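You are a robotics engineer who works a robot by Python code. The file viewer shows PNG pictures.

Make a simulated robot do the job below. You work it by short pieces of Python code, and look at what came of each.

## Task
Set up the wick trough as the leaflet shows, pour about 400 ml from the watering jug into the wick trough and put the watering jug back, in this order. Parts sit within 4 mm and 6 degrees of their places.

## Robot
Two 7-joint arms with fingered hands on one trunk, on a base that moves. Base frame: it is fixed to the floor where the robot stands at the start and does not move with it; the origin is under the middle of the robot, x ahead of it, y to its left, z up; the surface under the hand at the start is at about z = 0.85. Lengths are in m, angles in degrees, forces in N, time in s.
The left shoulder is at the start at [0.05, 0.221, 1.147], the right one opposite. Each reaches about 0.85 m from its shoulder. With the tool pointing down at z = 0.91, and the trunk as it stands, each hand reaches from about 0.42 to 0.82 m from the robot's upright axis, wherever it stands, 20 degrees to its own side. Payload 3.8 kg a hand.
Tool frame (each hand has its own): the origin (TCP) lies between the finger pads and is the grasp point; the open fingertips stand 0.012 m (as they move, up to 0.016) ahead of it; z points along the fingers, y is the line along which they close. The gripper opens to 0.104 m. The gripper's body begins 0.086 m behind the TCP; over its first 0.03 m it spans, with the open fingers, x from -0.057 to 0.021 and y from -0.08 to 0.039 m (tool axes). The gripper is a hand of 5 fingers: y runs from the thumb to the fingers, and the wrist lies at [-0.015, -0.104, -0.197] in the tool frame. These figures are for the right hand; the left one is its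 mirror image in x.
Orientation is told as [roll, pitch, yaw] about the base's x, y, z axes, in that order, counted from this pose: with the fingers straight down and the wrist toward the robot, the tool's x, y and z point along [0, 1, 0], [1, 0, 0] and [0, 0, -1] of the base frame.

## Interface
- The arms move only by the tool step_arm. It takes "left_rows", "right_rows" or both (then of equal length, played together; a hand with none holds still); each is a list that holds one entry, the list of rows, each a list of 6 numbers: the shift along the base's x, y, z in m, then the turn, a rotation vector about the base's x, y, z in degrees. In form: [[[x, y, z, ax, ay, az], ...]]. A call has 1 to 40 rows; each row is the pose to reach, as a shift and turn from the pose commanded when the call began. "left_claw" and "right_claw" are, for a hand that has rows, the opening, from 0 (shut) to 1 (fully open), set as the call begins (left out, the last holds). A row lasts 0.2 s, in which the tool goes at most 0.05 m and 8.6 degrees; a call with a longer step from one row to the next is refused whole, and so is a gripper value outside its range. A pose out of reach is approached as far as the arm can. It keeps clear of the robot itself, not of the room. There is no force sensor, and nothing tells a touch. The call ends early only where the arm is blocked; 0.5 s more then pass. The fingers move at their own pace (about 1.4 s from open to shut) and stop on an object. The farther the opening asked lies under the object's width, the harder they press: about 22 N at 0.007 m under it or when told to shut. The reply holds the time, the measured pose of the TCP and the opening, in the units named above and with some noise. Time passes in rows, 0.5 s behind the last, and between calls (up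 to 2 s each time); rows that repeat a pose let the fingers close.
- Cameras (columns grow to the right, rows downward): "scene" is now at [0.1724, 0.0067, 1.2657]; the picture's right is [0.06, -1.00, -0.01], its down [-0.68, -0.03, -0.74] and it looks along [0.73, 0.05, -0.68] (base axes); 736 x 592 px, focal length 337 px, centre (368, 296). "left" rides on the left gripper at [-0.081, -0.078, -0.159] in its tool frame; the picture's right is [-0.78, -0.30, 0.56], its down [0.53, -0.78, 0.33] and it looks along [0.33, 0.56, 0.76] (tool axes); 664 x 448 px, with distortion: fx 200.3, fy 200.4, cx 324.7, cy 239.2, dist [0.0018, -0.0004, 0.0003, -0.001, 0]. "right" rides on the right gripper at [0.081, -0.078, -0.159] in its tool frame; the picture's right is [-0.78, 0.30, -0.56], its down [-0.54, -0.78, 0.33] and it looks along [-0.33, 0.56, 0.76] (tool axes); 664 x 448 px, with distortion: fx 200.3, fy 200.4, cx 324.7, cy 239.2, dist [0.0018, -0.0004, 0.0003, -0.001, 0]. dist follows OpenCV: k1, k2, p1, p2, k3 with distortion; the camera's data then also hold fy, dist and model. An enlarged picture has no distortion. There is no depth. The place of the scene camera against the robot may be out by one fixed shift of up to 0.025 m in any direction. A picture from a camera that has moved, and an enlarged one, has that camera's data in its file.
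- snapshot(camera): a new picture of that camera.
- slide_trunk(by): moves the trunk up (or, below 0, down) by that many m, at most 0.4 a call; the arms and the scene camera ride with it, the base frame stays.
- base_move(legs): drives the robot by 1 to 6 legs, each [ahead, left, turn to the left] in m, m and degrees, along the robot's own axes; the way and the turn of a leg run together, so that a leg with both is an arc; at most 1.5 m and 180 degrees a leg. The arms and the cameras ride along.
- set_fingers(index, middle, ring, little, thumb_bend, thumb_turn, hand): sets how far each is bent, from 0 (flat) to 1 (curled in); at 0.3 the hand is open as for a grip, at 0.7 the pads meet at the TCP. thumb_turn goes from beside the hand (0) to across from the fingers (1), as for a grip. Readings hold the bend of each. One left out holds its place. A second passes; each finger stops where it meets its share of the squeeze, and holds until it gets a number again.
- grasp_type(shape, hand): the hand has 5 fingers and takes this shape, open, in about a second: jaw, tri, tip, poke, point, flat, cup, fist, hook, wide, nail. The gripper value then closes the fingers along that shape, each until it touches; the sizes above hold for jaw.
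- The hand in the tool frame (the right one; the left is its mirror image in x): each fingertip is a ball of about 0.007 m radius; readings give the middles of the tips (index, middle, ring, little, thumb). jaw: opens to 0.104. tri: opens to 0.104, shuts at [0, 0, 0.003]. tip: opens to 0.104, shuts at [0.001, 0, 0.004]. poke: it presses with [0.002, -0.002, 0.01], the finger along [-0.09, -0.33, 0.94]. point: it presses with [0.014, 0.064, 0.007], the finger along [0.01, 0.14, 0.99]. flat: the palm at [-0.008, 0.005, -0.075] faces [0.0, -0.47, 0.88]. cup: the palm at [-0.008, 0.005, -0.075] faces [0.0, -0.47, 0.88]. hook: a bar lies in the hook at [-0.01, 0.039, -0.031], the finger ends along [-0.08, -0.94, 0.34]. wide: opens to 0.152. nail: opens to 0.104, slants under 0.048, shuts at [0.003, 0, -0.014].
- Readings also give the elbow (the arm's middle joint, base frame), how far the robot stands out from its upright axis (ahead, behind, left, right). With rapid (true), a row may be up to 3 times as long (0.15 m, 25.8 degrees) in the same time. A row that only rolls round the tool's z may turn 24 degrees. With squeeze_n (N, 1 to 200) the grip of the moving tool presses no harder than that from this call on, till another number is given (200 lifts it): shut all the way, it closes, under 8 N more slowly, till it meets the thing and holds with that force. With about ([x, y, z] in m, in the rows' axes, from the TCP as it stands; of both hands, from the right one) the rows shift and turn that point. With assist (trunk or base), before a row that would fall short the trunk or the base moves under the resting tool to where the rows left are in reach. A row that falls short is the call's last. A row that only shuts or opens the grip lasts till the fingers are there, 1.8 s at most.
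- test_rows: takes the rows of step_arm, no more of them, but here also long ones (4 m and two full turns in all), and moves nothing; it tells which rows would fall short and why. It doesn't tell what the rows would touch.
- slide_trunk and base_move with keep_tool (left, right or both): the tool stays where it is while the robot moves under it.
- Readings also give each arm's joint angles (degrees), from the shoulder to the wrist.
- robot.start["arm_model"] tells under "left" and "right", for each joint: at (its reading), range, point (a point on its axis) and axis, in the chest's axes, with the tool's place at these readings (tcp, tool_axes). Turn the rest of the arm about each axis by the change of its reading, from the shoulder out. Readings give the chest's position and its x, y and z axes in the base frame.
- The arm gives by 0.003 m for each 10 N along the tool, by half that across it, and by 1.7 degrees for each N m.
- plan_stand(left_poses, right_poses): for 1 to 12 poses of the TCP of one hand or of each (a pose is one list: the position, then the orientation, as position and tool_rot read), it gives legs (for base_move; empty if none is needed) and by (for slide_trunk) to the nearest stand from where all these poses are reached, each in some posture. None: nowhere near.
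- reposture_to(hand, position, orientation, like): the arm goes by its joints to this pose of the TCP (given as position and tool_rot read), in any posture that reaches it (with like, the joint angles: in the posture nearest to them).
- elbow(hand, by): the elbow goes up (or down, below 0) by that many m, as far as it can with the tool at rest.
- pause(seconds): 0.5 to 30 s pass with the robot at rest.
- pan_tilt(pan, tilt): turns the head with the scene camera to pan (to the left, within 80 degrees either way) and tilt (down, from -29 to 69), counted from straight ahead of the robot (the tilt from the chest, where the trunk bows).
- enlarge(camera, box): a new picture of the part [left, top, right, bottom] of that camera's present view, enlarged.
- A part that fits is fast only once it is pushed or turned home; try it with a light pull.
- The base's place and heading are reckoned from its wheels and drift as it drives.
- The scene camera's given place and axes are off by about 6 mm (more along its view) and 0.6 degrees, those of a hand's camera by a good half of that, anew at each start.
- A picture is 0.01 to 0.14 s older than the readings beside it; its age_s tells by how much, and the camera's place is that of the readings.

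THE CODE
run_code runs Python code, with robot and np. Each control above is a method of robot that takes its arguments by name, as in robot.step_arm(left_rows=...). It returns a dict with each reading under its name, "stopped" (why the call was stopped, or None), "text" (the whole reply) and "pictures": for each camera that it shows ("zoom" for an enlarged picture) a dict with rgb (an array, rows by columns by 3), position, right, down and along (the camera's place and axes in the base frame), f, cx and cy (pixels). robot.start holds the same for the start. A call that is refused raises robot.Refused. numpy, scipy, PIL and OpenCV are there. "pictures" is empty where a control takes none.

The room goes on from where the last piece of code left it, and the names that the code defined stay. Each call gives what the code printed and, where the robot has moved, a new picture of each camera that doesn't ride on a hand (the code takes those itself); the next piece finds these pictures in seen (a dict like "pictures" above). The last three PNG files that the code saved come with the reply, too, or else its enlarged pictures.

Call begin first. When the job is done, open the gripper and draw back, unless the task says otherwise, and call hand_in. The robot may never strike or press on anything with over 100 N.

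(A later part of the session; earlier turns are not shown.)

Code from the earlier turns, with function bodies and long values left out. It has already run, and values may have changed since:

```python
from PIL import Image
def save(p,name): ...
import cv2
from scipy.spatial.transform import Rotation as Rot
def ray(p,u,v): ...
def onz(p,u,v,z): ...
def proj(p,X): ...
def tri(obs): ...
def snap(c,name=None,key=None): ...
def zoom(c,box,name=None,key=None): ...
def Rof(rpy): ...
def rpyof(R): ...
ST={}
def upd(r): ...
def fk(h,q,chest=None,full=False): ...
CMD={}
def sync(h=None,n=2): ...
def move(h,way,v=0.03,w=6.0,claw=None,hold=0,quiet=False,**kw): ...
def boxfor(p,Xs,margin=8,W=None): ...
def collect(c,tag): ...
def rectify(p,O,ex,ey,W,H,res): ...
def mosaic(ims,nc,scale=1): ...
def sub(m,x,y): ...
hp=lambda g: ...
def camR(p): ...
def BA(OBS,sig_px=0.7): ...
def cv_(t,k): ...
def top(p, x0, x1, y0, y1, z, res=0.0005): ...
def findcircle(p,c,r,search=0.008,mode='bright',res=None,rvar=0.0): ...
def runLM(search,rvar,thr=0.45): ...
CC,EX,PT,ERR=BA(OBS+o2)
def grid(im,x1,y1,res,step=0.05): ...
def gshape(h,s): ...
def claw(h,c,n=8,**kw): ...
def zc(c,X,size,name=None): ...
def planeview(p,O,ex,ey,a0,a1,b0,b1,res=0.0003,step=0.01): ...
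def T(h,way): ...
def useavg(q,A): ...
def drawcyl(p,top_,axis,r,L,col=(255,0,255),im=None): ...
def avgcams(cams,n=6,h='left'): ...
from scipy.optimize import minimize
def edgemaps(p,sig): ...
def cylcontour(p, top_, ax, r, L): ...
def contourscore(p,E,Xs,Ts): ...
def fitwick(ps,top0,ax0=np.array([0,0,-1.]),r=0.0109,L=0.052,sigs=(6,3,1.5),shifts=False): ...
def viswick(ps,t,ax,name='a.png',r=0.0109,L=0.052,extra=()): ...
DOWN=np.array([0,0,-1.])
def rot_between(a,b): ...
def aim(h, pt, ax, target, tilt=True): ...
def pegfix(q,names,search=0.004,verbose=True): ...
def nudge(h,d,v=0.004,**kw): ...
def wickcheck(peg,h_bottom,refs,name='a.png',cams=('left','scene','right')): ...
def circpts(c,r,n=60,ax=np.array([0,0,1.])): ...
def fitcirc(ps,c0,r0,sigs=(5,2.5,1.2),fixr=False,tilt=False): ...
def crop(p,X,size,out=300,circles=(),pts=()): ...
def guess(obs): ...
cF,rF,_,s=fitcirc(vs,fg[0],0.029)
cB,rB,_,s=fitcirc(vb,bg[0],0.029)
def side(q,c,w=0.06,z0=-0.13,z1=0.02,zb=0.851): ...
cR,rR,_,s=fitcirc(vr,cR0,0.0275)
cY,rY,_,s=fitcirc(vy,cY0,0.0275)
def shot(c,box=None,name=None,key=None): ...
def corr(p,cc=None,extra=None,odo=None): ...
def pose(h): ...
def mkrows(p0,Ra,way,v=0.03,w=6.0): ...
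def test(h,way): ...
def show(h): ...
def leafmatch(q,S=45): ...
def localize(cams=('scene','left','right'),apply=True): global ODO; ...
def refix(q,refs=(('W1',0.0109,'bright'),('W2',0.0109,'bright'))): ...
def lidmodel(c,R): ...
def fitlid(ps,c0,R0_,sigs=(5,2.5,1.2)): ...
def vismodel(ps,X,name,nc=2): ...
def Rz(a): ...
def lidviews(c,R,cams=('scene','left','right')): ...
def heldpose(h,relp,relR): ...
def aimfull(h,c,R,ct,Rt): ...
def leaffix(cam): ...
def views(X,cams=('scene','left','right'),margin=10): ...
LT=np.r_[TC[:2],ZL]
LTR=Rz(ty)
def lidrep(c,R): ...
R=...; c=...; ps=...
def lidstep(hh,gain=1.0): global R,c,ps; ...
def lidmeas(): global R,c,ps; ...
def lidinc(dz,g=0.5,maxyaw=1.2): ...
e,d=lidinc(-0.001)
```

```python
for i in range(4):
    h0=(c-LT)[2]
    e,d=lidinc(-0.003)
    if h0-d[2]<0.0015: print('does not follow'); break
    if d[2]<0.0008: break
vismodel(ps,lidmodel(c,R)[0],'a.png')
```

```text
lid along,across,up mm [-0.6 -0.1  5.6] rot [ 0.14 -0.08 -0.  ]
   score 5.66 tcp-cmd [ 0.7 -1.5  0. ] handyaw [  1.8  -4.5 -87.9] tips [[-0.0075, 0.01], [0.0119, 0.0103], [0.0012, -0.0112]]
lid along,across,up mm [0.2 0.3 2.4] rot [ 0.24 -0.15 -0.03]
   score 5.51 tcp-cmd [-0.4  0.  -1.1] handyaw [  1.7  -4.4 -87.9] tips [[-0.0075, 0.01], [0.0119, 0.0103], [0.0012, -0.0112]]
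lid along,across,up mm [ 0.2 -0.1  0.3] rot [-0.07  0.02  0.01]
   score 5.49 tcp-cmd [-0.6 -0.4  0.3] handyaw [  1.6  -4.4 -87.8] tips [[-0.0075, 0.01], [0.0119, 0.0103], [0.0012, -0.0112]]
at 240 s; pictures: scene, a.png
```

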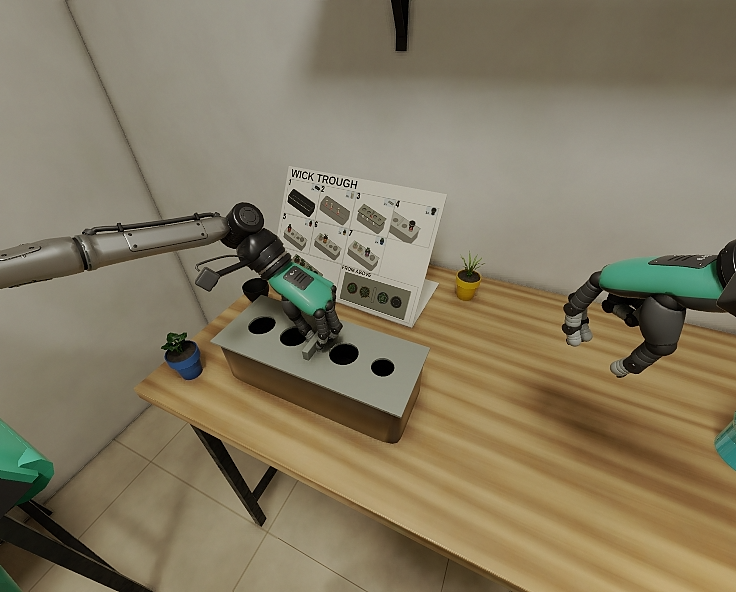

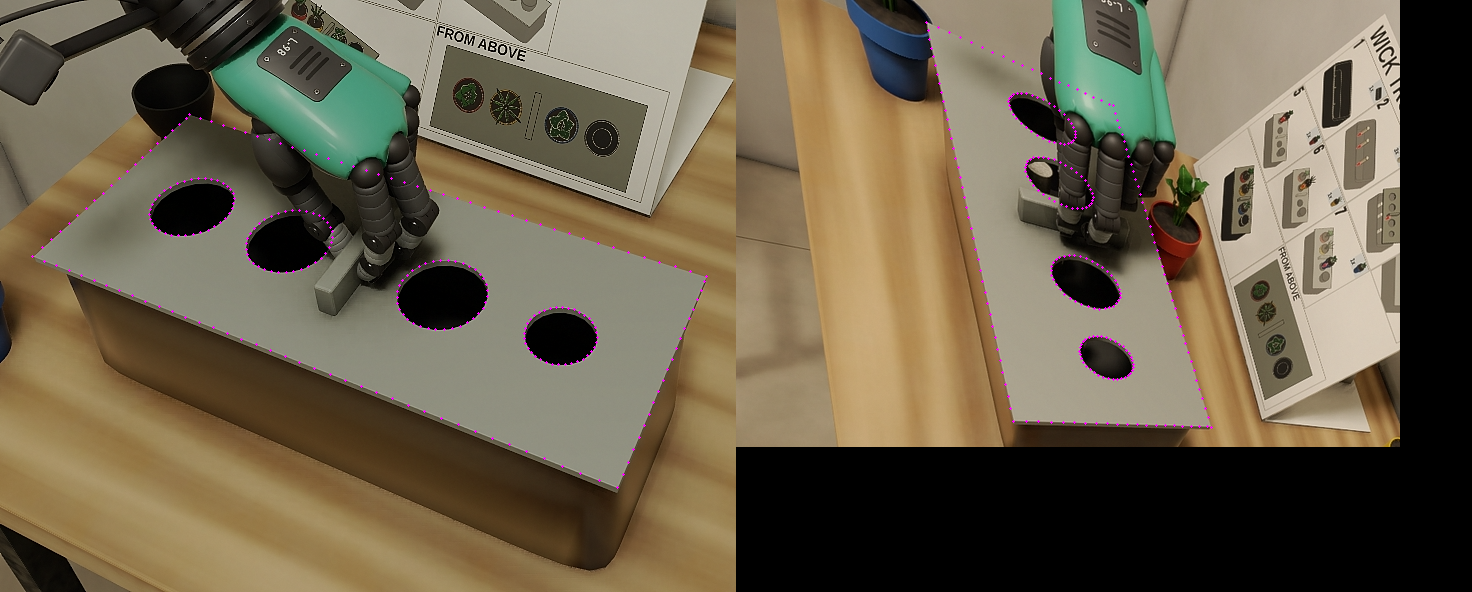

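```python
nudge('left',[0,0,-0.003],v=0.001,hold=1,quiet=True); lidmeas()
nudge('left',[0,0,0.0025],v=0.002,quiet=True)
claw('left',0.3,n=5)
nudge('left',[0,0,0.03],v=0.008,quiet=True)
move('left',([0.49,0.2,1.12],[0,0,-40]),v=0.03)
upd(robot.pause(seconds=0.5))
ps=views(lidmodel(c,R)[0]); c,R,s=fitlid(ps,c,R); lidrep(c,R); vismodel(ps,lidmodel(c,R)[0],'a.png')
LID=(c.copy(),R.copy())
HOLE=[c+R@np.array([u,0,0]) for u in (-0.1248,-0.052,0.052,0.1248)];print(HOLE)
```

```text
lid along,across,up mm [ 0.2 -0.5  0.1] rot [-0.04  0.06  0.  ]
   score 5.52 tcp-cmd [-0.9 -0.6  3. ] handyaw [  1.6  -4.4 -87.8] tips [[-0.0075, 0.01], [0.0115, 0.0099], [0.0012, -0.0112]]
left w 0.0323 bend [0.58, 0.58, 0.95, 0.96, 0.57, 1.0] tips [[-0.0075, 0.022, 0.0042], [0.0088, 0.0226, 0.0038], [0.0257, -0.0071, -0.0553], [0.036, -0.0077, -0.0622], [0.001, -0.0238, 0.0029]] 
left pos [0.49   0.1996 1.1204] rot [ -0.1  -0.2 -39.7] w 0.0323 q [77.1, 91.1, -68.9, 102.4, 110.3, -63.8, -31.6] elb [0.0924, 0.3141, 1.2814] chest [0.0273, -0.1981, 1.278] 
lid along,across,up mm [ 0.8 -0.5  0.7] rot [-0.06 -0.04 -0.08]
[array([0.4801, 0.2539, 0.9552]), array([0.4838, 0.1812, 0.9552]), array([0.4891, 0.0773, 0.9553]), array([0.4928, 0.0046, 0.9553])]
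at 248 s; pictures: scene, a.png
```

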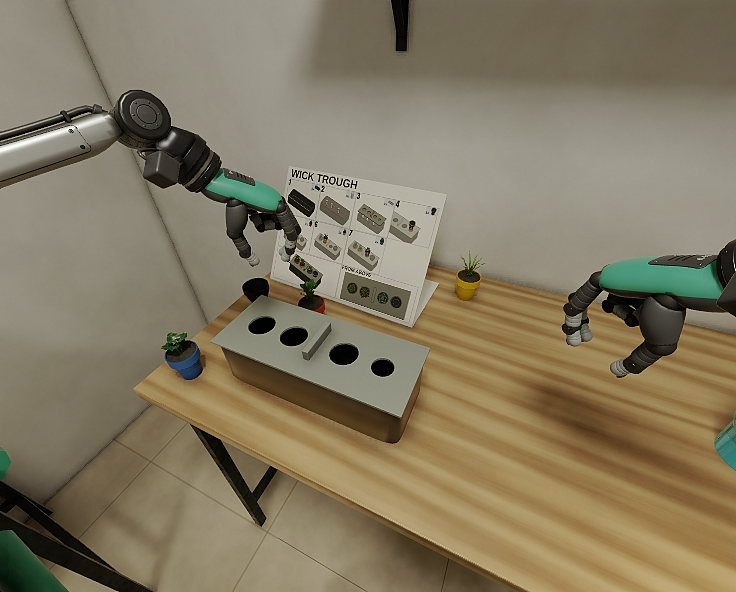

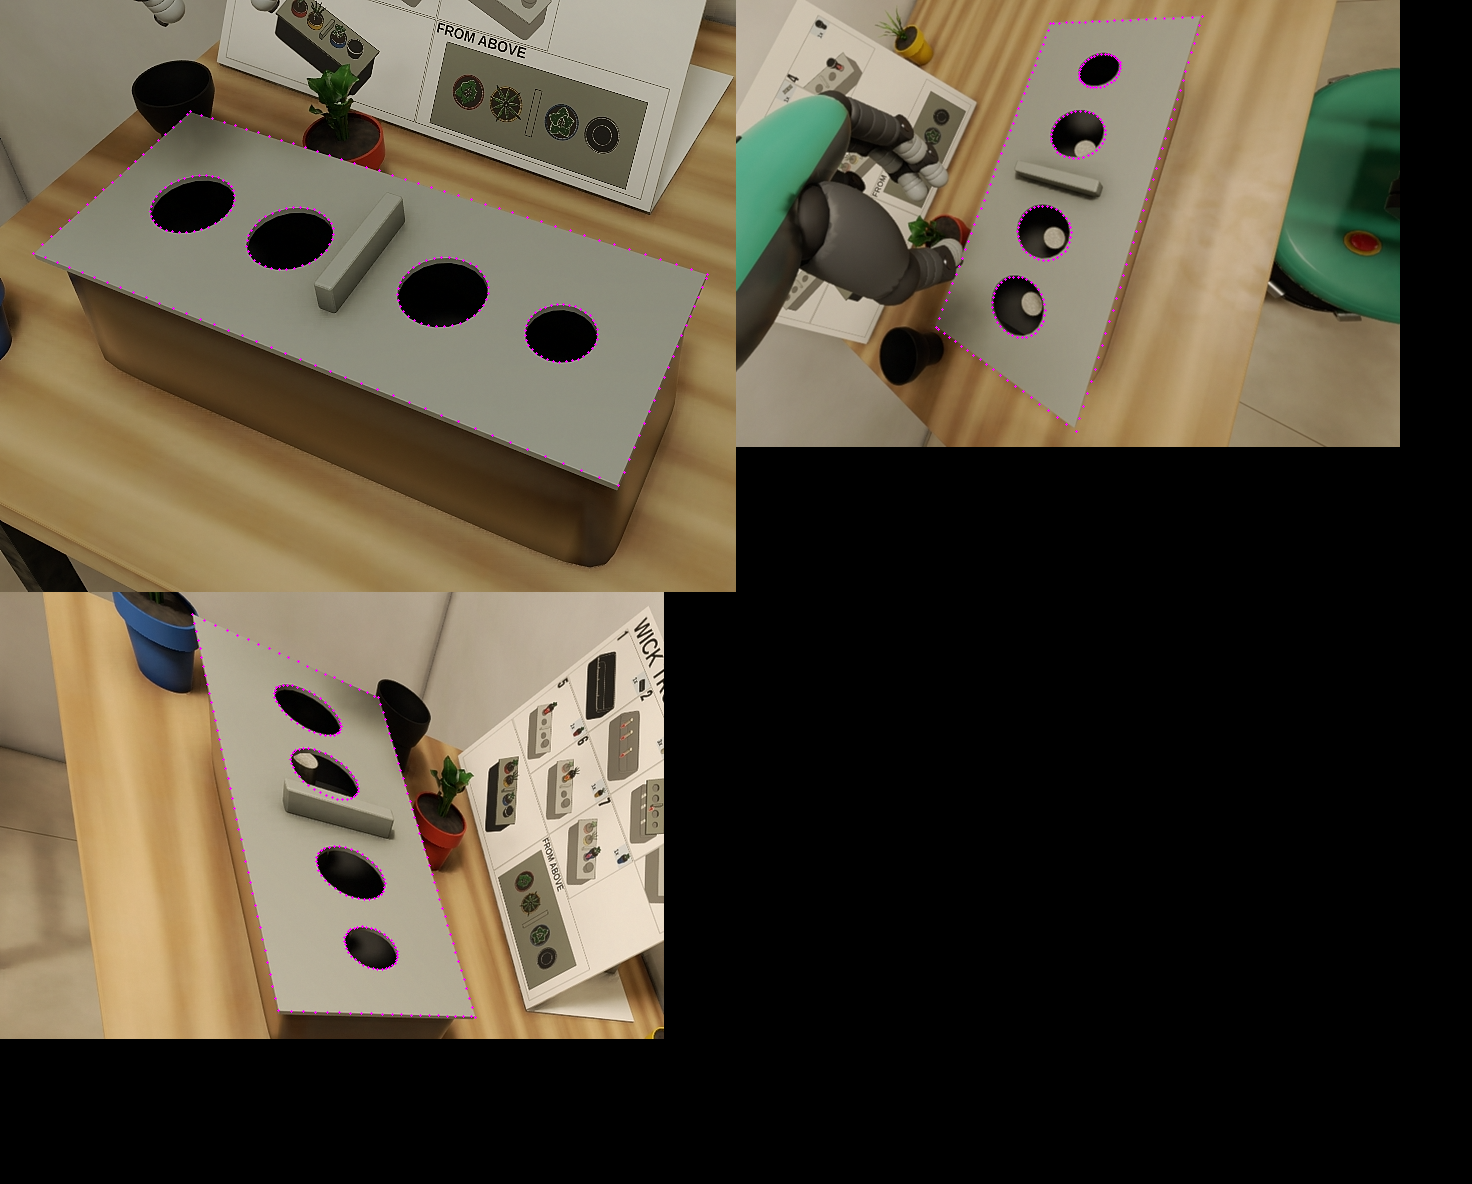

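```python
move('left',([0.45,0.24,1.15],[0,0,15]),v=0.04,w=8)
move('right',([0.45,-0.38,1.17],[0,-5,0]),v=0.04,w=8)
r=upd(robot.base_move(legs=[[0.03,0.18,0]])); print(r['stopped'],ST['robot x, y, heading']); sync(n=1)
upd(robot.pan_tilt(pan=15,tilt=42))
localize(); localize(apply=False)
PT['H1'],PT['H2'],PT['H3'],PT['H4']=HOLE
for cam in ['scene','left','right']:
    for n,r_ in [('H1',0.0257),('H3',0.0257),('H4',0.0197)]:
        q=zc(cam,PT[n],0.09); X,_,s,_=findcircle(q,PT[n],r_,0.006,'hole'); print(cam,n,np.round((X-PT[n])*1000,1),round(s,2))
print(T('left',[([cF[0],cF[1],1.05],[0,0,0]),([cF[0],cF[1],0.92],[0,0,0]),([cF[0],cF[1],1.08],[0,0,0]),([0.493,0.005,1.08],[0,0,-30]),([0.493,0.005,0.99],[0,0,-30])])[:300])
print(T('left',[([cR[0],cR[1],1.05],[0,0,-65]),([cR[0],cR[1],0.908],[0,0,-65]),([cR[0],cR[1],1.05],[0,0,-65]),([0.48,0.254,1.05],[0,0,-30]),([0.48,0.254,0.97],[0,0,-30])])[:300])
print(T('left',[([cB[0],cB[1],1.05],[0,0,0]),([cB[0],cB[1],0.908],[0,0,0]),([cB[0],cB[1],1.08],[0,0,0]),([0.489,0.077,1.08],[0,0,0]),([0.489,0.077,0.97],[0,0,0])])[:300])
print(T('right',[([0.6,-0.1,1.1],[0,0,10]),([cY[0],cY[1],1.03],[0,0,10]),([cY[0],cY[1],0.908],[0,0,10])])[:500])
```

```text
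left pos [0.4495 0.2378 1.1492] rot [-0.2  0.  15. ] w 0.0323 q [82.5, 103.3, -69.4, 122.7, 76.2, -68.5, 38.3] elb [0.0282, 0.3124, 1.293] chest [0.028, -0.198, 1.2795] 
right pos [ 0.4486 -0.3801  1.171 ] rot [ 0.3 -5.3 -0.2] w 0.0342 q [81.6, 69.6, -62.0, 139.8, 62.6, -88.3, 66.5] elb [0.1928, -0.6855, 1.2703] chest [0.028, -0.1982, 1.2794] 
None [0.0758, -0.0185, 0.1]
scene 57; left 57; right 45; loc dx,dy mm [-1.4285  2.3179] dth 0.15 med res 0.13 nuis [ 0.2 -0.   0.1  0.2 -0.  -0.3 -1.9  0.   1.1 -1.1 -0.  -0.9  1.5  0.  -0.5 -0.6 -1.3 -0.3]
scene 57; left 57; right 46; loc dx,dy mm [-0.5554 -0.5706] dth 0.01 med res 0.16 nuis [ 0.8  0.4 -0.1  0.4 -0.1 -0.3 -1.2  0.4  1.  -1.  -0.1 -0.6  0.3 -0.8 -0.8 -0.4 -2.6  0.2]
scene H1 [-0.9 -0.4  0. ] 0.65
scene H3 [-1.1 -0.1  0. ] 0.52
scene H4 [-1.  -0.6  0. ] 0.59
left H1 [0.4 1.6 0. ] 0.84
left out of view [741.1651 222.6152]
left H3 [3.9 5.1 0. ] 0.0
left out of view [896.1853 186.6193]
left H4 [5.9 5.9 0. ] -0.0
right out of view [-172.1043  110.597 ]
right H1 [6. 6. 0.] -0.0
right H3 [-2.6 -0.5  0. ] 0.75
right H4 [-2. -0.  0.] 0.91
every row is in reach
left fingertips at the last pose, as now bent (base frame): [[0.507, -0.013, 0.985], [0.516, 0.001, 0.985], [0.498, 0.03, 1.044], [0.503, 0.04, 1.051], [0.471, 0.017, 0.986]]
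every row is in reach
left fingertips at the last pose, as now bent (base frame): [[0.494, 0.236, 0.965], [0.503, 0.25, 0.965], [0.486, 0.279, 1.024], [0.49, 0.289, 1.031], [0.458, 0.266, 0.966]]
left hand would fall short: row 4, 5 (row 4: joint 4 at its end (1 is at the shoulder); short by 0.289 m and 0.0 degrees; another posture of the arm reaches the last pose; with assist the robot looks for a place from which the rows are in reach)
left fingertips at the last pose, as now bent (base fr
right hand would fall short: row 2, 3 (row 2: the arm is stretched; short by 0.072 m and 0.0 degrees; the last pose is in reach with the trunk moved by -0.25 m; with assist the robot looks for a place from which the rows are in reach)
right fingertips at the last pose, as now bent (base frame): [[0.892, -0.037, 0.903], [0.896, -0.054, 0.903], [0.869, -0.075, 0.962], [0.868, -0.087, 0.969], [0.848, -0.054, 0.904]]
at 255 s; pictures: scene, 1017_zoom.png, 1022_zoom.png, 1024_zoom.png
```

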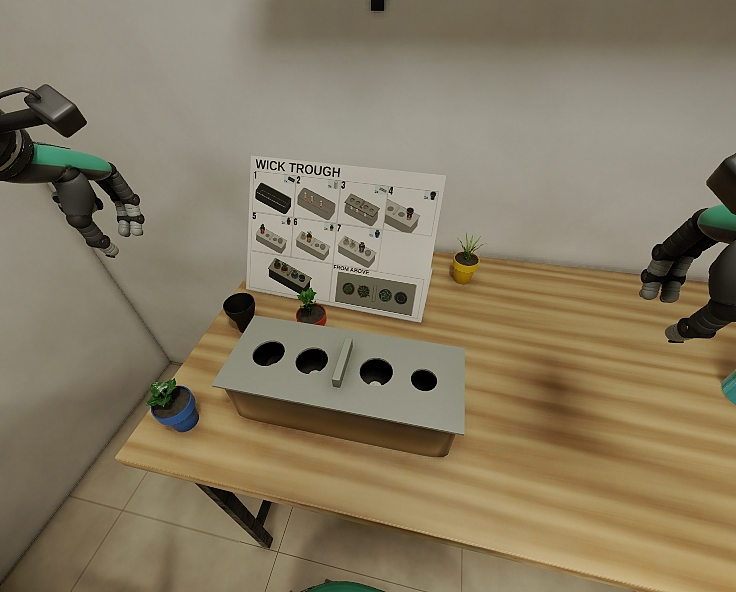

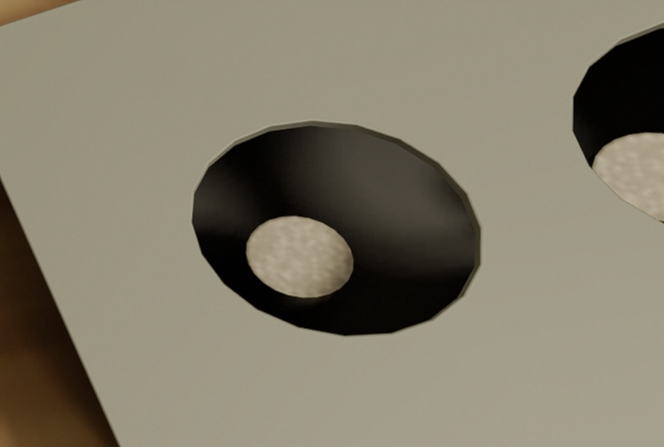

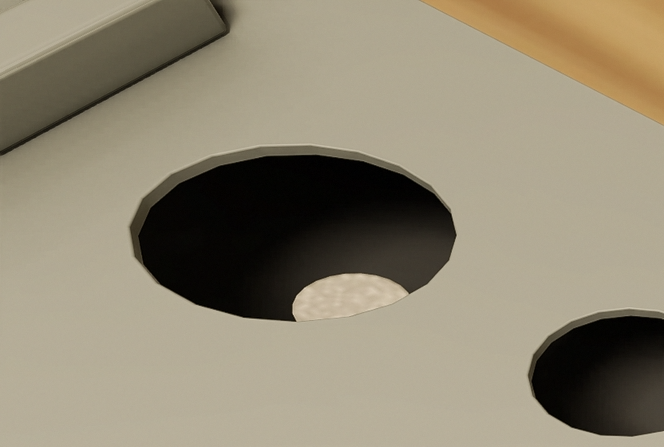

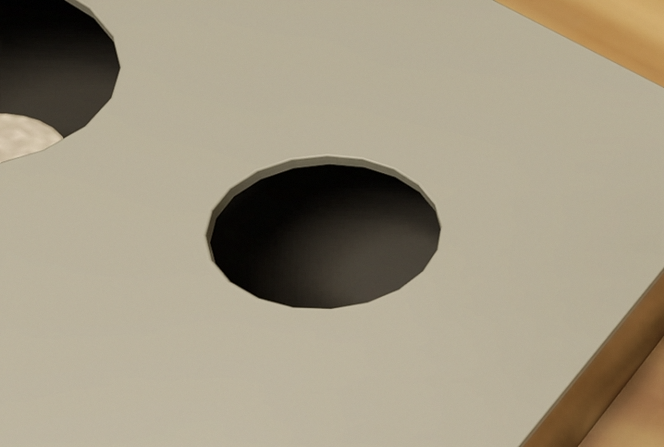

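```python
move('left',([cF[0],cF[1],1.03],[0,0,0]),v=0.04,claw=0.77)
move('left',([cF[0],cF[1],0.95],[0,0,0]),v=0.015,hold=1)
print(ST['left_fingertips'])
upd(robot.pan_tilt(pan=30,tilt=40))
qL=zc('left',cF,0.16,'a.png'); qS=zc('scene',cF+[0,0,0.01],0.2,'b.png')
X,r_,s,vis=findcircle(qL,cF,0.030,0.006,'dark'); print(X-cF,s,X-pose('left')[0]); Image.fromarray(vis).save('c.png')
```

```text
left pos [0.5971 0.3854 1.0312] rot [-0.1 -0.1  0. ] w 0.0795 q [72.1, 79.8, -76.3, 100.3, 70.1, -50.7, 26.3] elb [0.1734, 0.4832, 1.2561] chest [0.0571, -0.0197, 1.2785] 
left pos [0.5973 0.3854 0.9506] rot [-0.2  0.   0. ] w 0.0795 q [64.4, 76.5, -79.5, 95.8, 63.9, -40.6, 29.9] elb [0.1862, 0.4786, 1.2376] chest [0.0573, -0.0196, 1.2785] 
[[-0.0086, 0.0459, 0.0046], [0.009, 0.0475, 0.0045], [0.0257, -0.0071, -0.0553], [0.036, -0.0077, -0.0622], [0.0, -0.0484, 0.0031]]
[-0.0021 -0.0011  0.    ] 0.6710711717605591 [-0.002   0.0007 -0.0263]
at 260 s; pictures: scene, a.png, b.png, c.png
```

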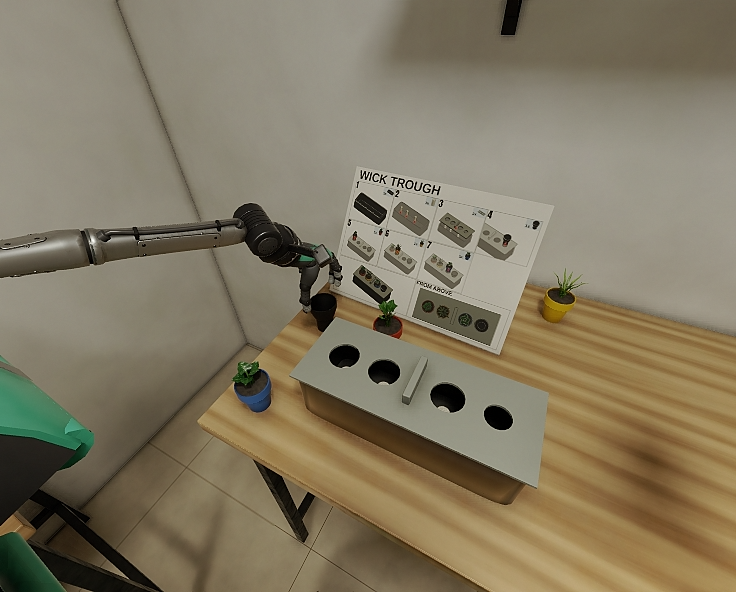

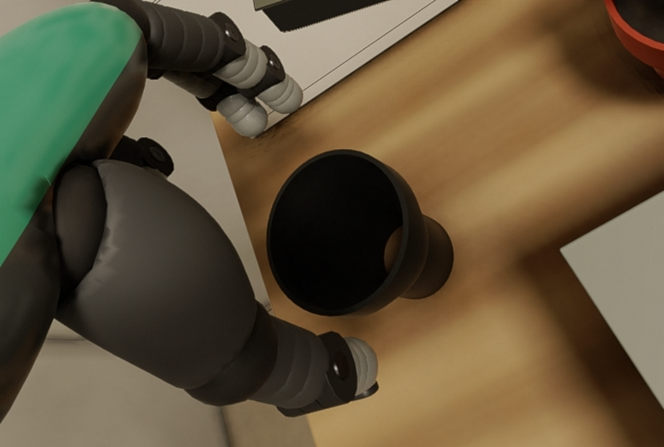

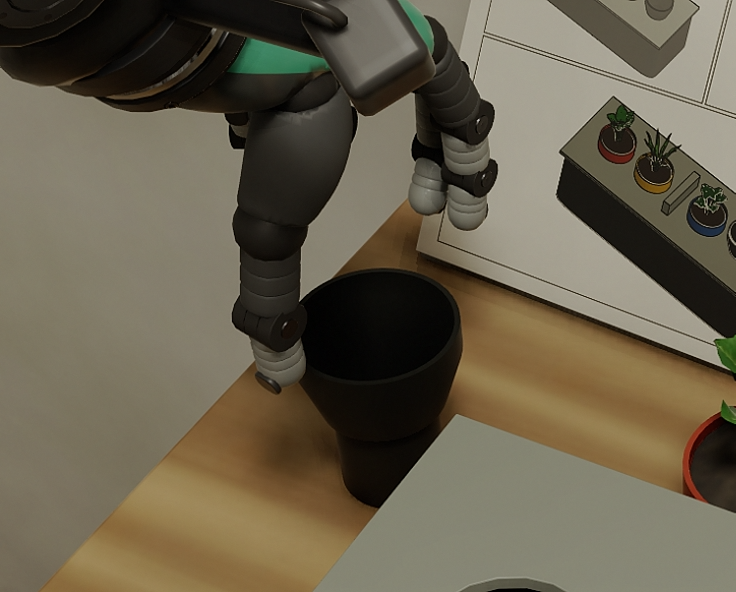

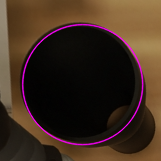

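```python
nudge('left',[-0.001,0.0005,-0.030],v=0.008)
claw('left',0.66,n=3,squeeze_n=12)
claw('left',0.3,n=6,squeeze_n=12)
zc('left',cF,0.14,'b.png')
nudge('left',[0,0,0.03],v=0.008,hold=1,quiet=True)
print(ST['left_width'],ST['left_fingertips'])
zc('scene',cF+[0,0,0.01],0.2,'c.png')
def revcontour(p,top_,ax,prof):
    # prof: list of (depth below top, radius); silhouettes of the segments + rims
    Xs=[];Ts=[];c=p['position']
    def frame(d):
        o=top_+ax*d; w=c-o; wp=w-ax*(w@ax); dist=np.linalg.norm(wp); a=wp/dist; return o,a,np.cross(ax,a),dist,w@ax
    for (d0,r0),(d1,r1) in prof['seg']:
        k=(r1-r0)/(d1-d0); n=max(4,int((d1-d0)/0.0015))
        for d in np.linspace(d0,d1,n):
            r=r0+k*(d-d0); o,a,b,dist,hh=frame(d); cs_=(r+k*hh)/dist
            if abs(cs_)<1:
                sn=np.sqrt(1-cs_**2)
                for s in (1,-1):
                    e=cs_*a+s*sn*b; Xs.append(o+r*e); Ts.append(ax+k*e)
    for d,r,full in prof['rim']:
        o,a,b,dist,hh=frame(d)
        for th in (np.linspace(0,2*np.pi,48,endpoint=False) if full else np.linspace(-1.35,1.35,22)):
            Xs.append(o+r*(np.cos(th)*a+np.sin(th)*b));Ts.append(-np.sin(th)*a+np.cos(th)*b)
    return np.array(Xs),np.array(Ts)
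FUN={'seg':[((0,0.030),(0.012,0.030)),((0.013,0.0298),(0.038,0.0215)),((0.043,0.0188),(0.073,0.0188))],'rim':[(0,0.030,True),(0,0.0282,True),(0.0734,0.0186,False)],'L':0.0734}
POT={'seg':[((0,0.0293),(0.018,0.0293)),((0.024,0.0243),(0.0615,0.020))],'rim':[(0,0.0293,True),(0,0.0273,True),(0.0185,0.0293,False),(0.0617,0.020,False)],'L':0.0617}
def fitrev(ps,prof,top0,ax0=DOWN,sigs=(6,3,1.5)):
    L=prof['L']
    def get(x):
        ax=ax0+np.array([x[3],x[4],0])*0.03; ax/=np.linalg.norm(ax); mid=top0+ax0*L/3+x[:3]*0.001
        return mid-ax*L/3,ax
    x=np.zeros(5)
    for sg in sigs:
        Es=[edgemaps(p,sg) for p in ps]
        def f(x):
            t,ax=get(x); return -sum(contourscore(p,E,*revcontour(p,t,ax,prof)) for p,E in zip(ps,Es))
        o=minimize(f,x,method='Nelder-Mead',options={'initial_simplex':np.vstack([x,x+np.eye(5)*sg/3]),'xatol':0.03,'fatol':2e-4,'maxfev':350}); x=o.x
    t,ax=get(x); return t,ax,-o.fun/len(ps)
def visrev(ps,prof,t,ax,name='a.png',hole=None):
    ims=[]
    for p in ps:
        im=np.asarray(p['rgb']).astype(np.float32); im=(255*(im/255)**0.75).astype(np.uint8).copy()
        for u,v in proj(p,revcontour(p,t,ax,prof)[0]): cv2.circle(im,(int(round(u)),int(round(v))),1,(255,0,255),-1)
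        if hole is not None:
            for u,v in proj(p,circpts(hole[0],hole[1],36)[0]): cv2.circle(im,(int(round(u)),int(round(v))),1,(0,255,0),-1)
        h_=448; w_=int(im.shape[1]*h_/im.shape[0]); im=cv2.resize(im,(w_,h_),interpolation=cv2.INTER_AREA); ims.append(im[:,max(0,(w_-500)//2):][:,:500])
    Image.fromarray(np.hstack(ims)).save(name)
```

```text
left pos [0.5953 0.3856 0.9202] rot [-0.1  0.1 -0.2] w 0.0795 q [64.5, 74.8, -84.0, 93.4, 61.8, -36.4, 31.9] elb [0.1919, 0.4758, 1.235] chest [0.0575, -0.0196, 1.2788] 
left w 0.0678 bend [0.44, 0.44, 0.95, 0.96, 0.44, 0.99] tips [[-0.008, 0.0411, 0.0038], [0.0088, 0.0416, 0.0037], [0.0251, -0.008, -0.0552], [0.036, -0.0077, -0.0622], [-0.001, -0.0418, 0.003]] 
left w 0.0514 bend [0.5, 0.5, 1.0, 1.0, 0.51, 1.0] tips [[-0.009, 0.0332, 0.0041], [0.0096, 0.033, 0.0043], [0.0251, -0.0047, -0.0654], [0.0361, -0.0059, -0.0702], [-0.0004, -0.034, 0.0033]] 
0.0514 [[-0.009, 0.0332, 0.0041], [0.0096, 0.033, 0.0043], [0.0251, -0.0047, -0.0654], [0.0369, -0.0064, -0.0708], [-0.0004, -0.034, 0.0033]]
at 265 s; pictures: scene, b.png, c.png
```

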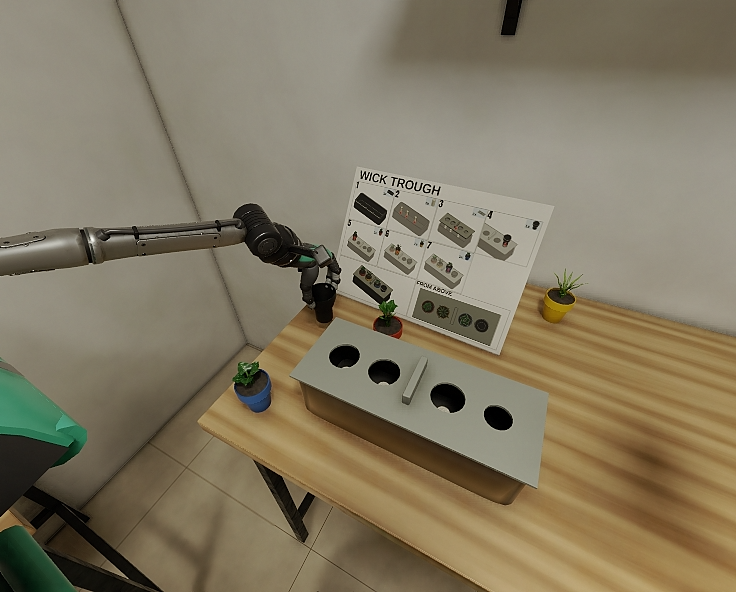

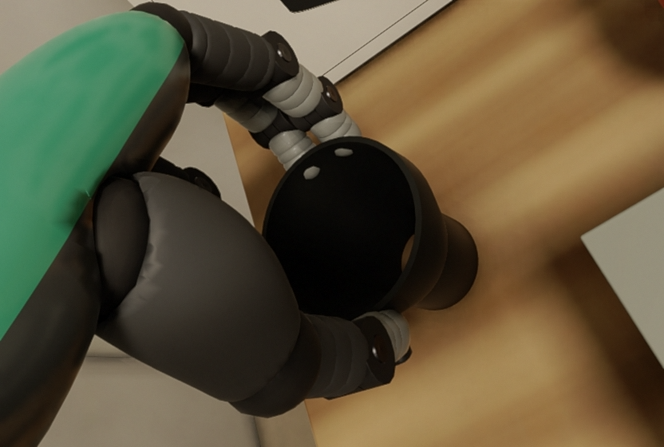

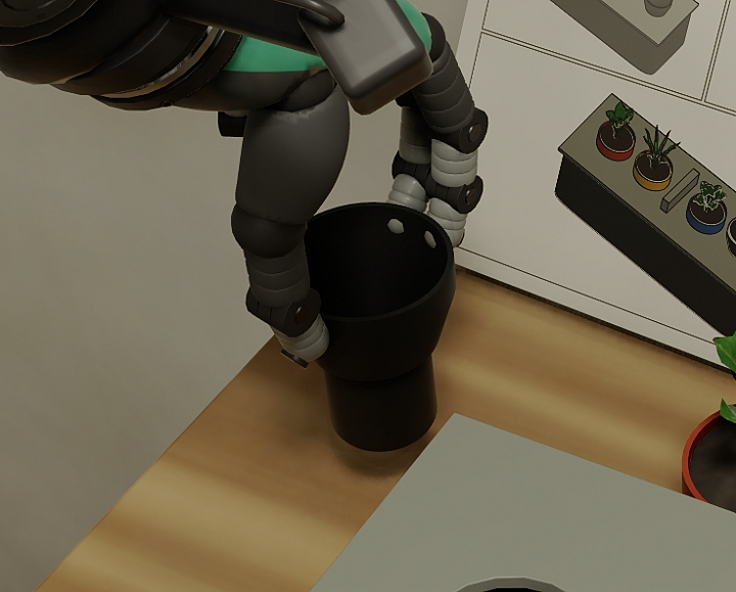

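```python
H4=PT['H4']
move('left',[([cF[0],cF[1],1.09],[0,0,0]),([0.5,0.2,1.09],[0,0,-15]),([H4[0],H4[1],1.09],[0,0,-30]),([H4[0],H4[1],1.055],[0,0,-30])],v=0.03,hold=1)
move('right',([0.53,-0.24,1.08],[0,0,55]),v=0.04,w=8)
upd(robot.pan_tilt(pan=3,tilt=42))
def revcheck(prof,top0,ax0,hole,hr,refs,name='a.png',cams=('scene','left','right'),size=0.15):
    ps=[]
    for cam in cams:
        q=zc(cam,top0+ax0*prof['L']*0.6,size); ds=[]
        for n,r_ in refs.get(cam,[]):
            z=zc(cam,PT[n],0.09); Y,_,s,_=findcircle(z,PT[n],r_,0.005,'hole')
            if s>0.45: ds.append(PT[n]-Y)
        if ds: q['position']=q['position']+np.mean(ds,0)
        print(cam,np.round(np.array(ds)*1000,1).tolist(),end=' ')
        ps.append(q)
    t,ax,s=fitrev(ps,prof,top0,ax0); print('\ntop-hole',np.round((t-hole)*1000,1),'bottom-hole',np.round((t+ax*prof['L']-hole)*1000,1),'tilt',np.round(np.degrees(ax[:2]),1),round(s,2))
    visrev(ps,prof,t,ax,name,(hole,hr)); return t,ax
p,_=pose('left')
RF={'scene':[('H3',0.0257)],'left':[('H3',0.0257)],'right':[('H3',0.0257),('H4',0.0197)]}
t,ax=revcheck(FUN,p+[0,0,0.004],DOWN,H4,0.0197,RF)
```

```text
left pos [0.4935 0.0015 1.0563] rot [ -0.2  -0.1 -30. ] w 0.0513 q [78.3, 44.1, -81.2, 125.1, 52.6, -71.4, 53.6] elb [0.3212, 0.3856, 1.2309] chest [0.0575, -0.02, 1.2782] 
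right pos [ 0.5311 -0.2387  1.0819] rot [ 0.3 -0.2 54.7] w 0.0342 q [68.6, 72.7, -63.8, 112.2, 97.1, -60.8, -19.4] elb [0.2053, -0.5114, 1.2459] chest [0.0582, -0.0204, 1.2797] 
scene [[0.8, 0.7, 0.0]] left [[1.0, -1.0, 0.0]] right [[0.3, -0.8, 0.0]] 
top-hole [  0.3  -2.  104.5] bottom-hole [ 0.6 -1.9 31.1] tilt [0.2 0.1] 3.25
at 273 s; pictures: scene, a.png
```

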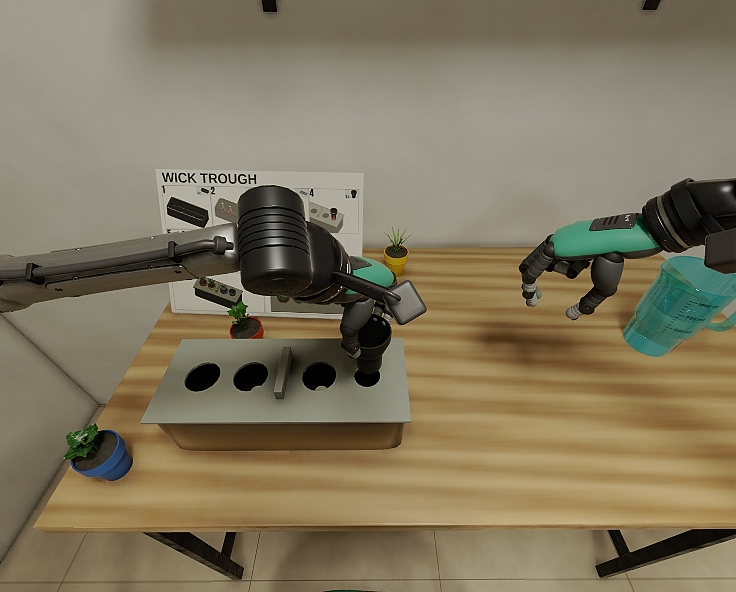

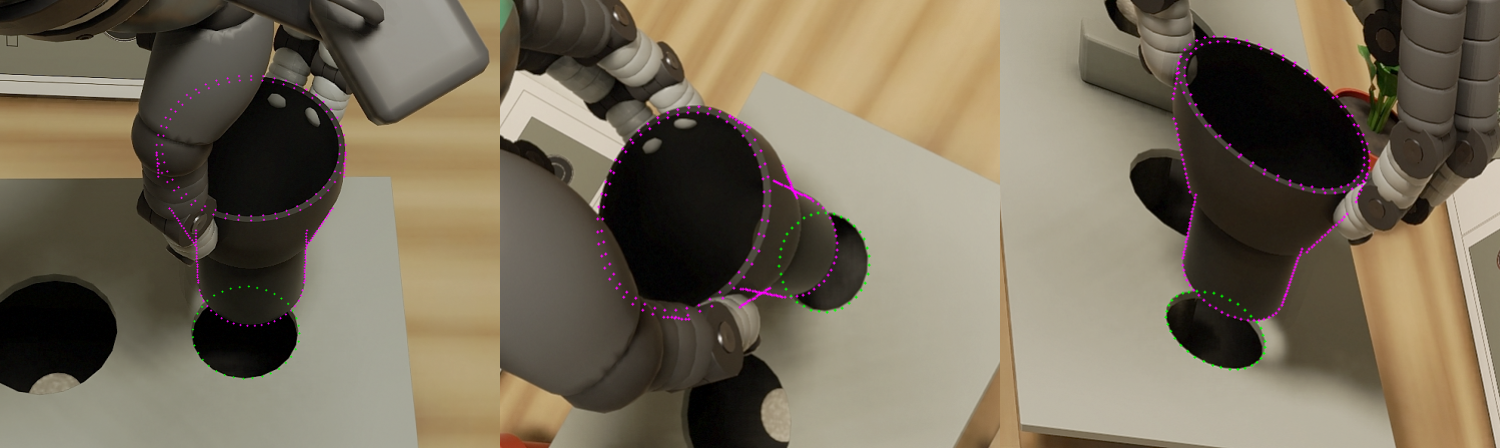

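```python
tgt=aim('left',t+ax*FUN['L'],ax,H4+[0,0,0.004])
move('left',[(tgt[0]+[0,0,0.02],tgt[1]),tgt],v=0.006,hold=1)
RF={'scene':[('H3',0.0257)],'left':[('H3',0.0257)],'right':[('H3',0.0257)]}
t,ax=revcheck(FUN,H4+[0,0,0.004+FUN['L']],DOWN,H4,0.0197,RF)
```

```text
left pos [0.4913 0.0042 1.0286] rot [ -0.2  -0.1 -30. ] w 0.0513 q [75.2, 44.5, -83.0, 124.7, 48.5, -69.1, 54.1] elb [0.3164, 0.3828, 1.2171] chest [0.0577, -0.0203, 1.2797] 
scene [] left [[1.3, -1.3, 0.0]] right [] 
top-hole [-0.6 -0.3 78.9] bottom-hole [-3.  -1.   5.5] tilt [-1.9 -0.5] 2.84
at 275 s; pictures: scene, a.png
```

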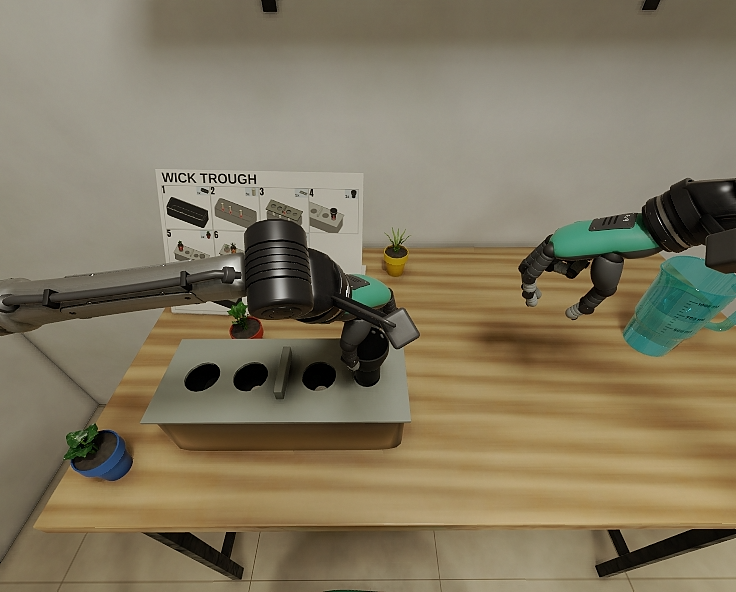

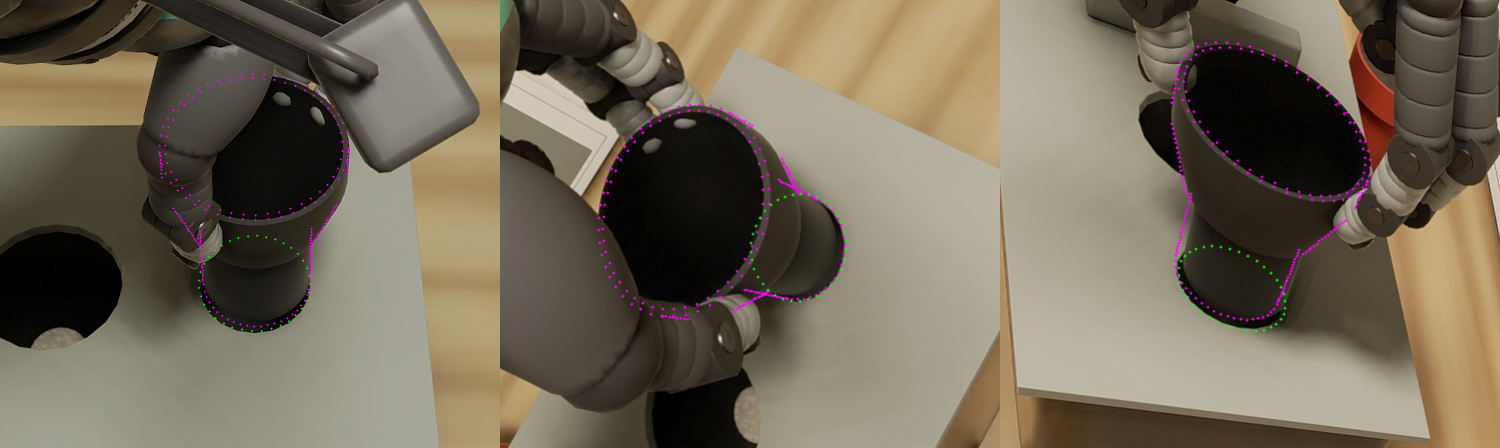

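```python
def lidmodel_dense(c,R):
    Xs=[];Ts=[]
    for u,r_ in [(-0.1248,0.0257),(-0.052,0.0257),(0.052,0.0257),(0.1248,0.0197)]:
        th=np.linspace(0,2*np.pi,60,endpoint=False); Xs.append(np.c_[u+r_*np.cos(th),r_*np.sin(th),0*th]);Ts.append(np.c_[-np.sin(th),np.cos(th),0*th])
    s=np.linspace(-1,1,120)
    for sg in [-1,1]:
        Xs.append(np.c_[0.185*s,0*s+sg*0.073,0*s]);Ts.append(np.c_[0*s+1,0*s,0*s])
        Xs.append(np.c_[0*s[::2]+sg*0.185,0.073*s[::2],0*s[::2]]);Ts.append(np.c_[0*s[::2],0*s[::2]+1,0*s[::2]])
    return np.vstack(Xs)@R.T+c,np.vstack(Ts)@R.T
LXm,LTm=lidmodel_dense(*LID)
def lidfix(q):
    uv=proj(q,LXm);H_,W_=q['rgb'].shape[:2]; ok=(uv[:,0]>10)&(uv[:,0]<W_-10)&(uv[:,1]>10)&(uv[:,1]<H_-10)&((LXm-q['position'])@q['along']>0.03)
    x=np.zeros(2)
    for sg in (5,2.5,1.2):
        E=edgemaps(q,sg)
        o=minimize(lambda x:-contourscore(q,E,LXm[ok]+np.r_[x*0.001,0],LTm[ok]),x,method='Nelder-Mead',options={'initial_simplex':np.vstack([x,x+np.eye(2)*sg/5]),'xatol':0.02,'fatol':1e-4}); x=o.x
    return -np.r_[x*0.001,0]
def revcheck(prof,top0,ax0,hole,hr,name='a.png',cams=('scene','left','right'),size=0.15,fixtilt=False):
    ps=[]
    for cam in cams:
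        q=zc(cam,top0+ax0*prof['L']*0.6,size); d=lidfix(zc(cam,hole,0.22)); q['position']=q['position']+d
        print(cam,np.round(d[:2]*1000,1),end=' ')
        ps.append(q)
    if fixtilt:
        x=np.zeros(3)
        for sg in (5,2.5,1.2):
            Es=[edgemaps(p,sg) for p in ps]
            o=minimize(lambda x:-sum(contourscore(p,E,*revcontour(p,top0+x*0.001,ax0,prof)) for p,E in zip(ps,Es)),x,method='Nelder-Mead',options={'initial_simplex':np.vstack([x,x+np.eye(3)*sg/4]),'xatol':0.03,'fatol':2e-4}); x=o.x
        t,ax,s=top0+x*0.001,ax0,-o.fun/len(ps)
    else: t,ax,s=fitrev(ps,prof,top0,ax0)
    print('\ntop-hole',np.round((t-hole)*1000,1),'bottom-hole',np.round((t+ax*prof['L']-hole)*1000,1),'tilt',np.round(np.degrees(ax[:2]),1),round(s,2))
    visrev(ps,prof,t,ax,name,(hole,hr)); return t,ax
FUN2={'seg':[((0,0.030),(0.012,0.030)),((0.013,0.0298),(0.036,0.0222)),((0.046,0.0188),(0.066,0.0188))],'rim':[(0,0.030,True),(0,0.0282,True)],'L':0.0734}
t,ax=revcheck(FUN2,H4+[0,0,0.004+FUN['L']],DOWN,H4,0.0197,'b.png')
t,ax=revcheck(FUN2,H4+[0,0,0.004+FUN['L']],DOWN,H4,0.0197,'a.png',fixtilt=True)
```

```text
scene [ 0.6 -0. ] left [ 0.7 -2.1] right [ 0.6 -1. ] 
top-hole [-0.1 -0.6 77.6] bottom-hole [ 0.6 -0.8  4.2] tilt [ 0.5 -0.2] 3.24
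scene [ 0.6 -0. ] left [ 0.7 -2.1] right [ 0.6 -1. ] 
top-hole [-0.  -0.7 77.6] bottom-hole [-0.  -0.7  4.2] tilt [0. 0.] 3.03
at 275 s; pictures: b.png, a.png
```

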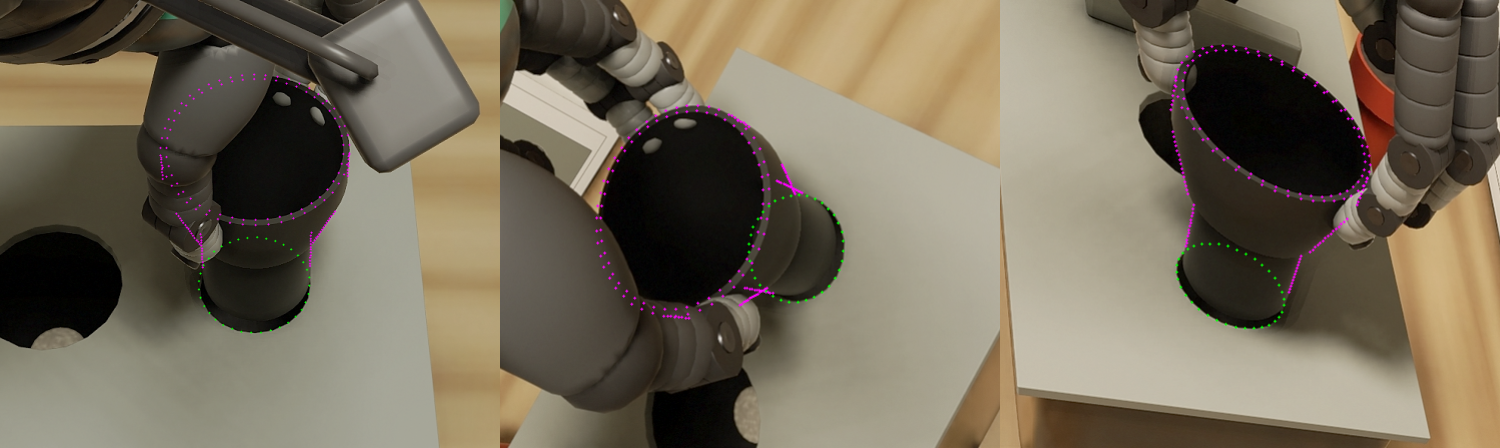

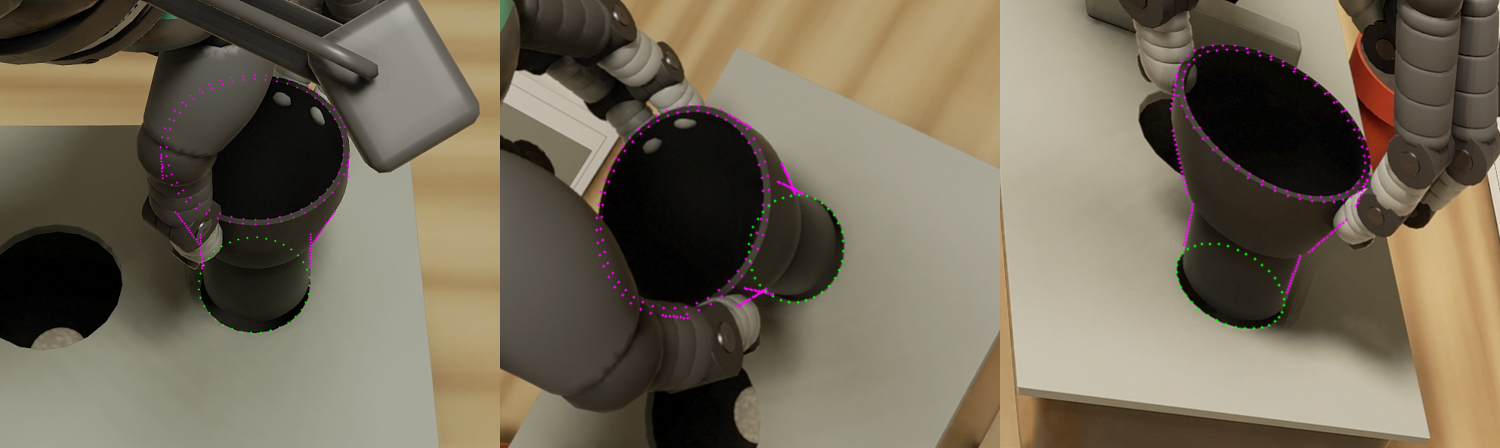

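```python
nudge('left',[-0.0002,0.0007,0],v=0.002,quiet=True)
nudge('left',[0,0,-0.014],v=0.002,hold=1)
FUN3={'seg':[((0,0.030),(0.012,0.030)),((0.013,0.0298),(0.036,0.0222))],'rim':[(0,0.030,True),(0,0.0282,True)],'L':0.0734}
t,ax=revcheck(FUN3,H4+[0,0,-0.010+FUN['L']],DOWN,H4,0.0197,'a.png');print(CMD['left'][0])
```

```text
left pos [0.4925 0.0043 1.015 ] rot [ -0.2  -0.1 -30. ] w 0.0508 q [73.7, 44.5, -83.9, 124.1, 46.4, -67.8, 54.2] elb [0.3168, 0.3842, 1.2096] chest [0.0577, -0.0203, 1.2797] 
scene [ 0.5 -0. ] left [-0.6 -1.7] right [ 0.6 -1.1] 
top-hole [-0.9 -0.3 63.8] bottom-hole [-0.8 -0.4 -9.6] tilt [ 0.1 -0.1] 3.13
[0.4923 0.0073 1.0139]
at 277 s; pictures: scene, a.png
```

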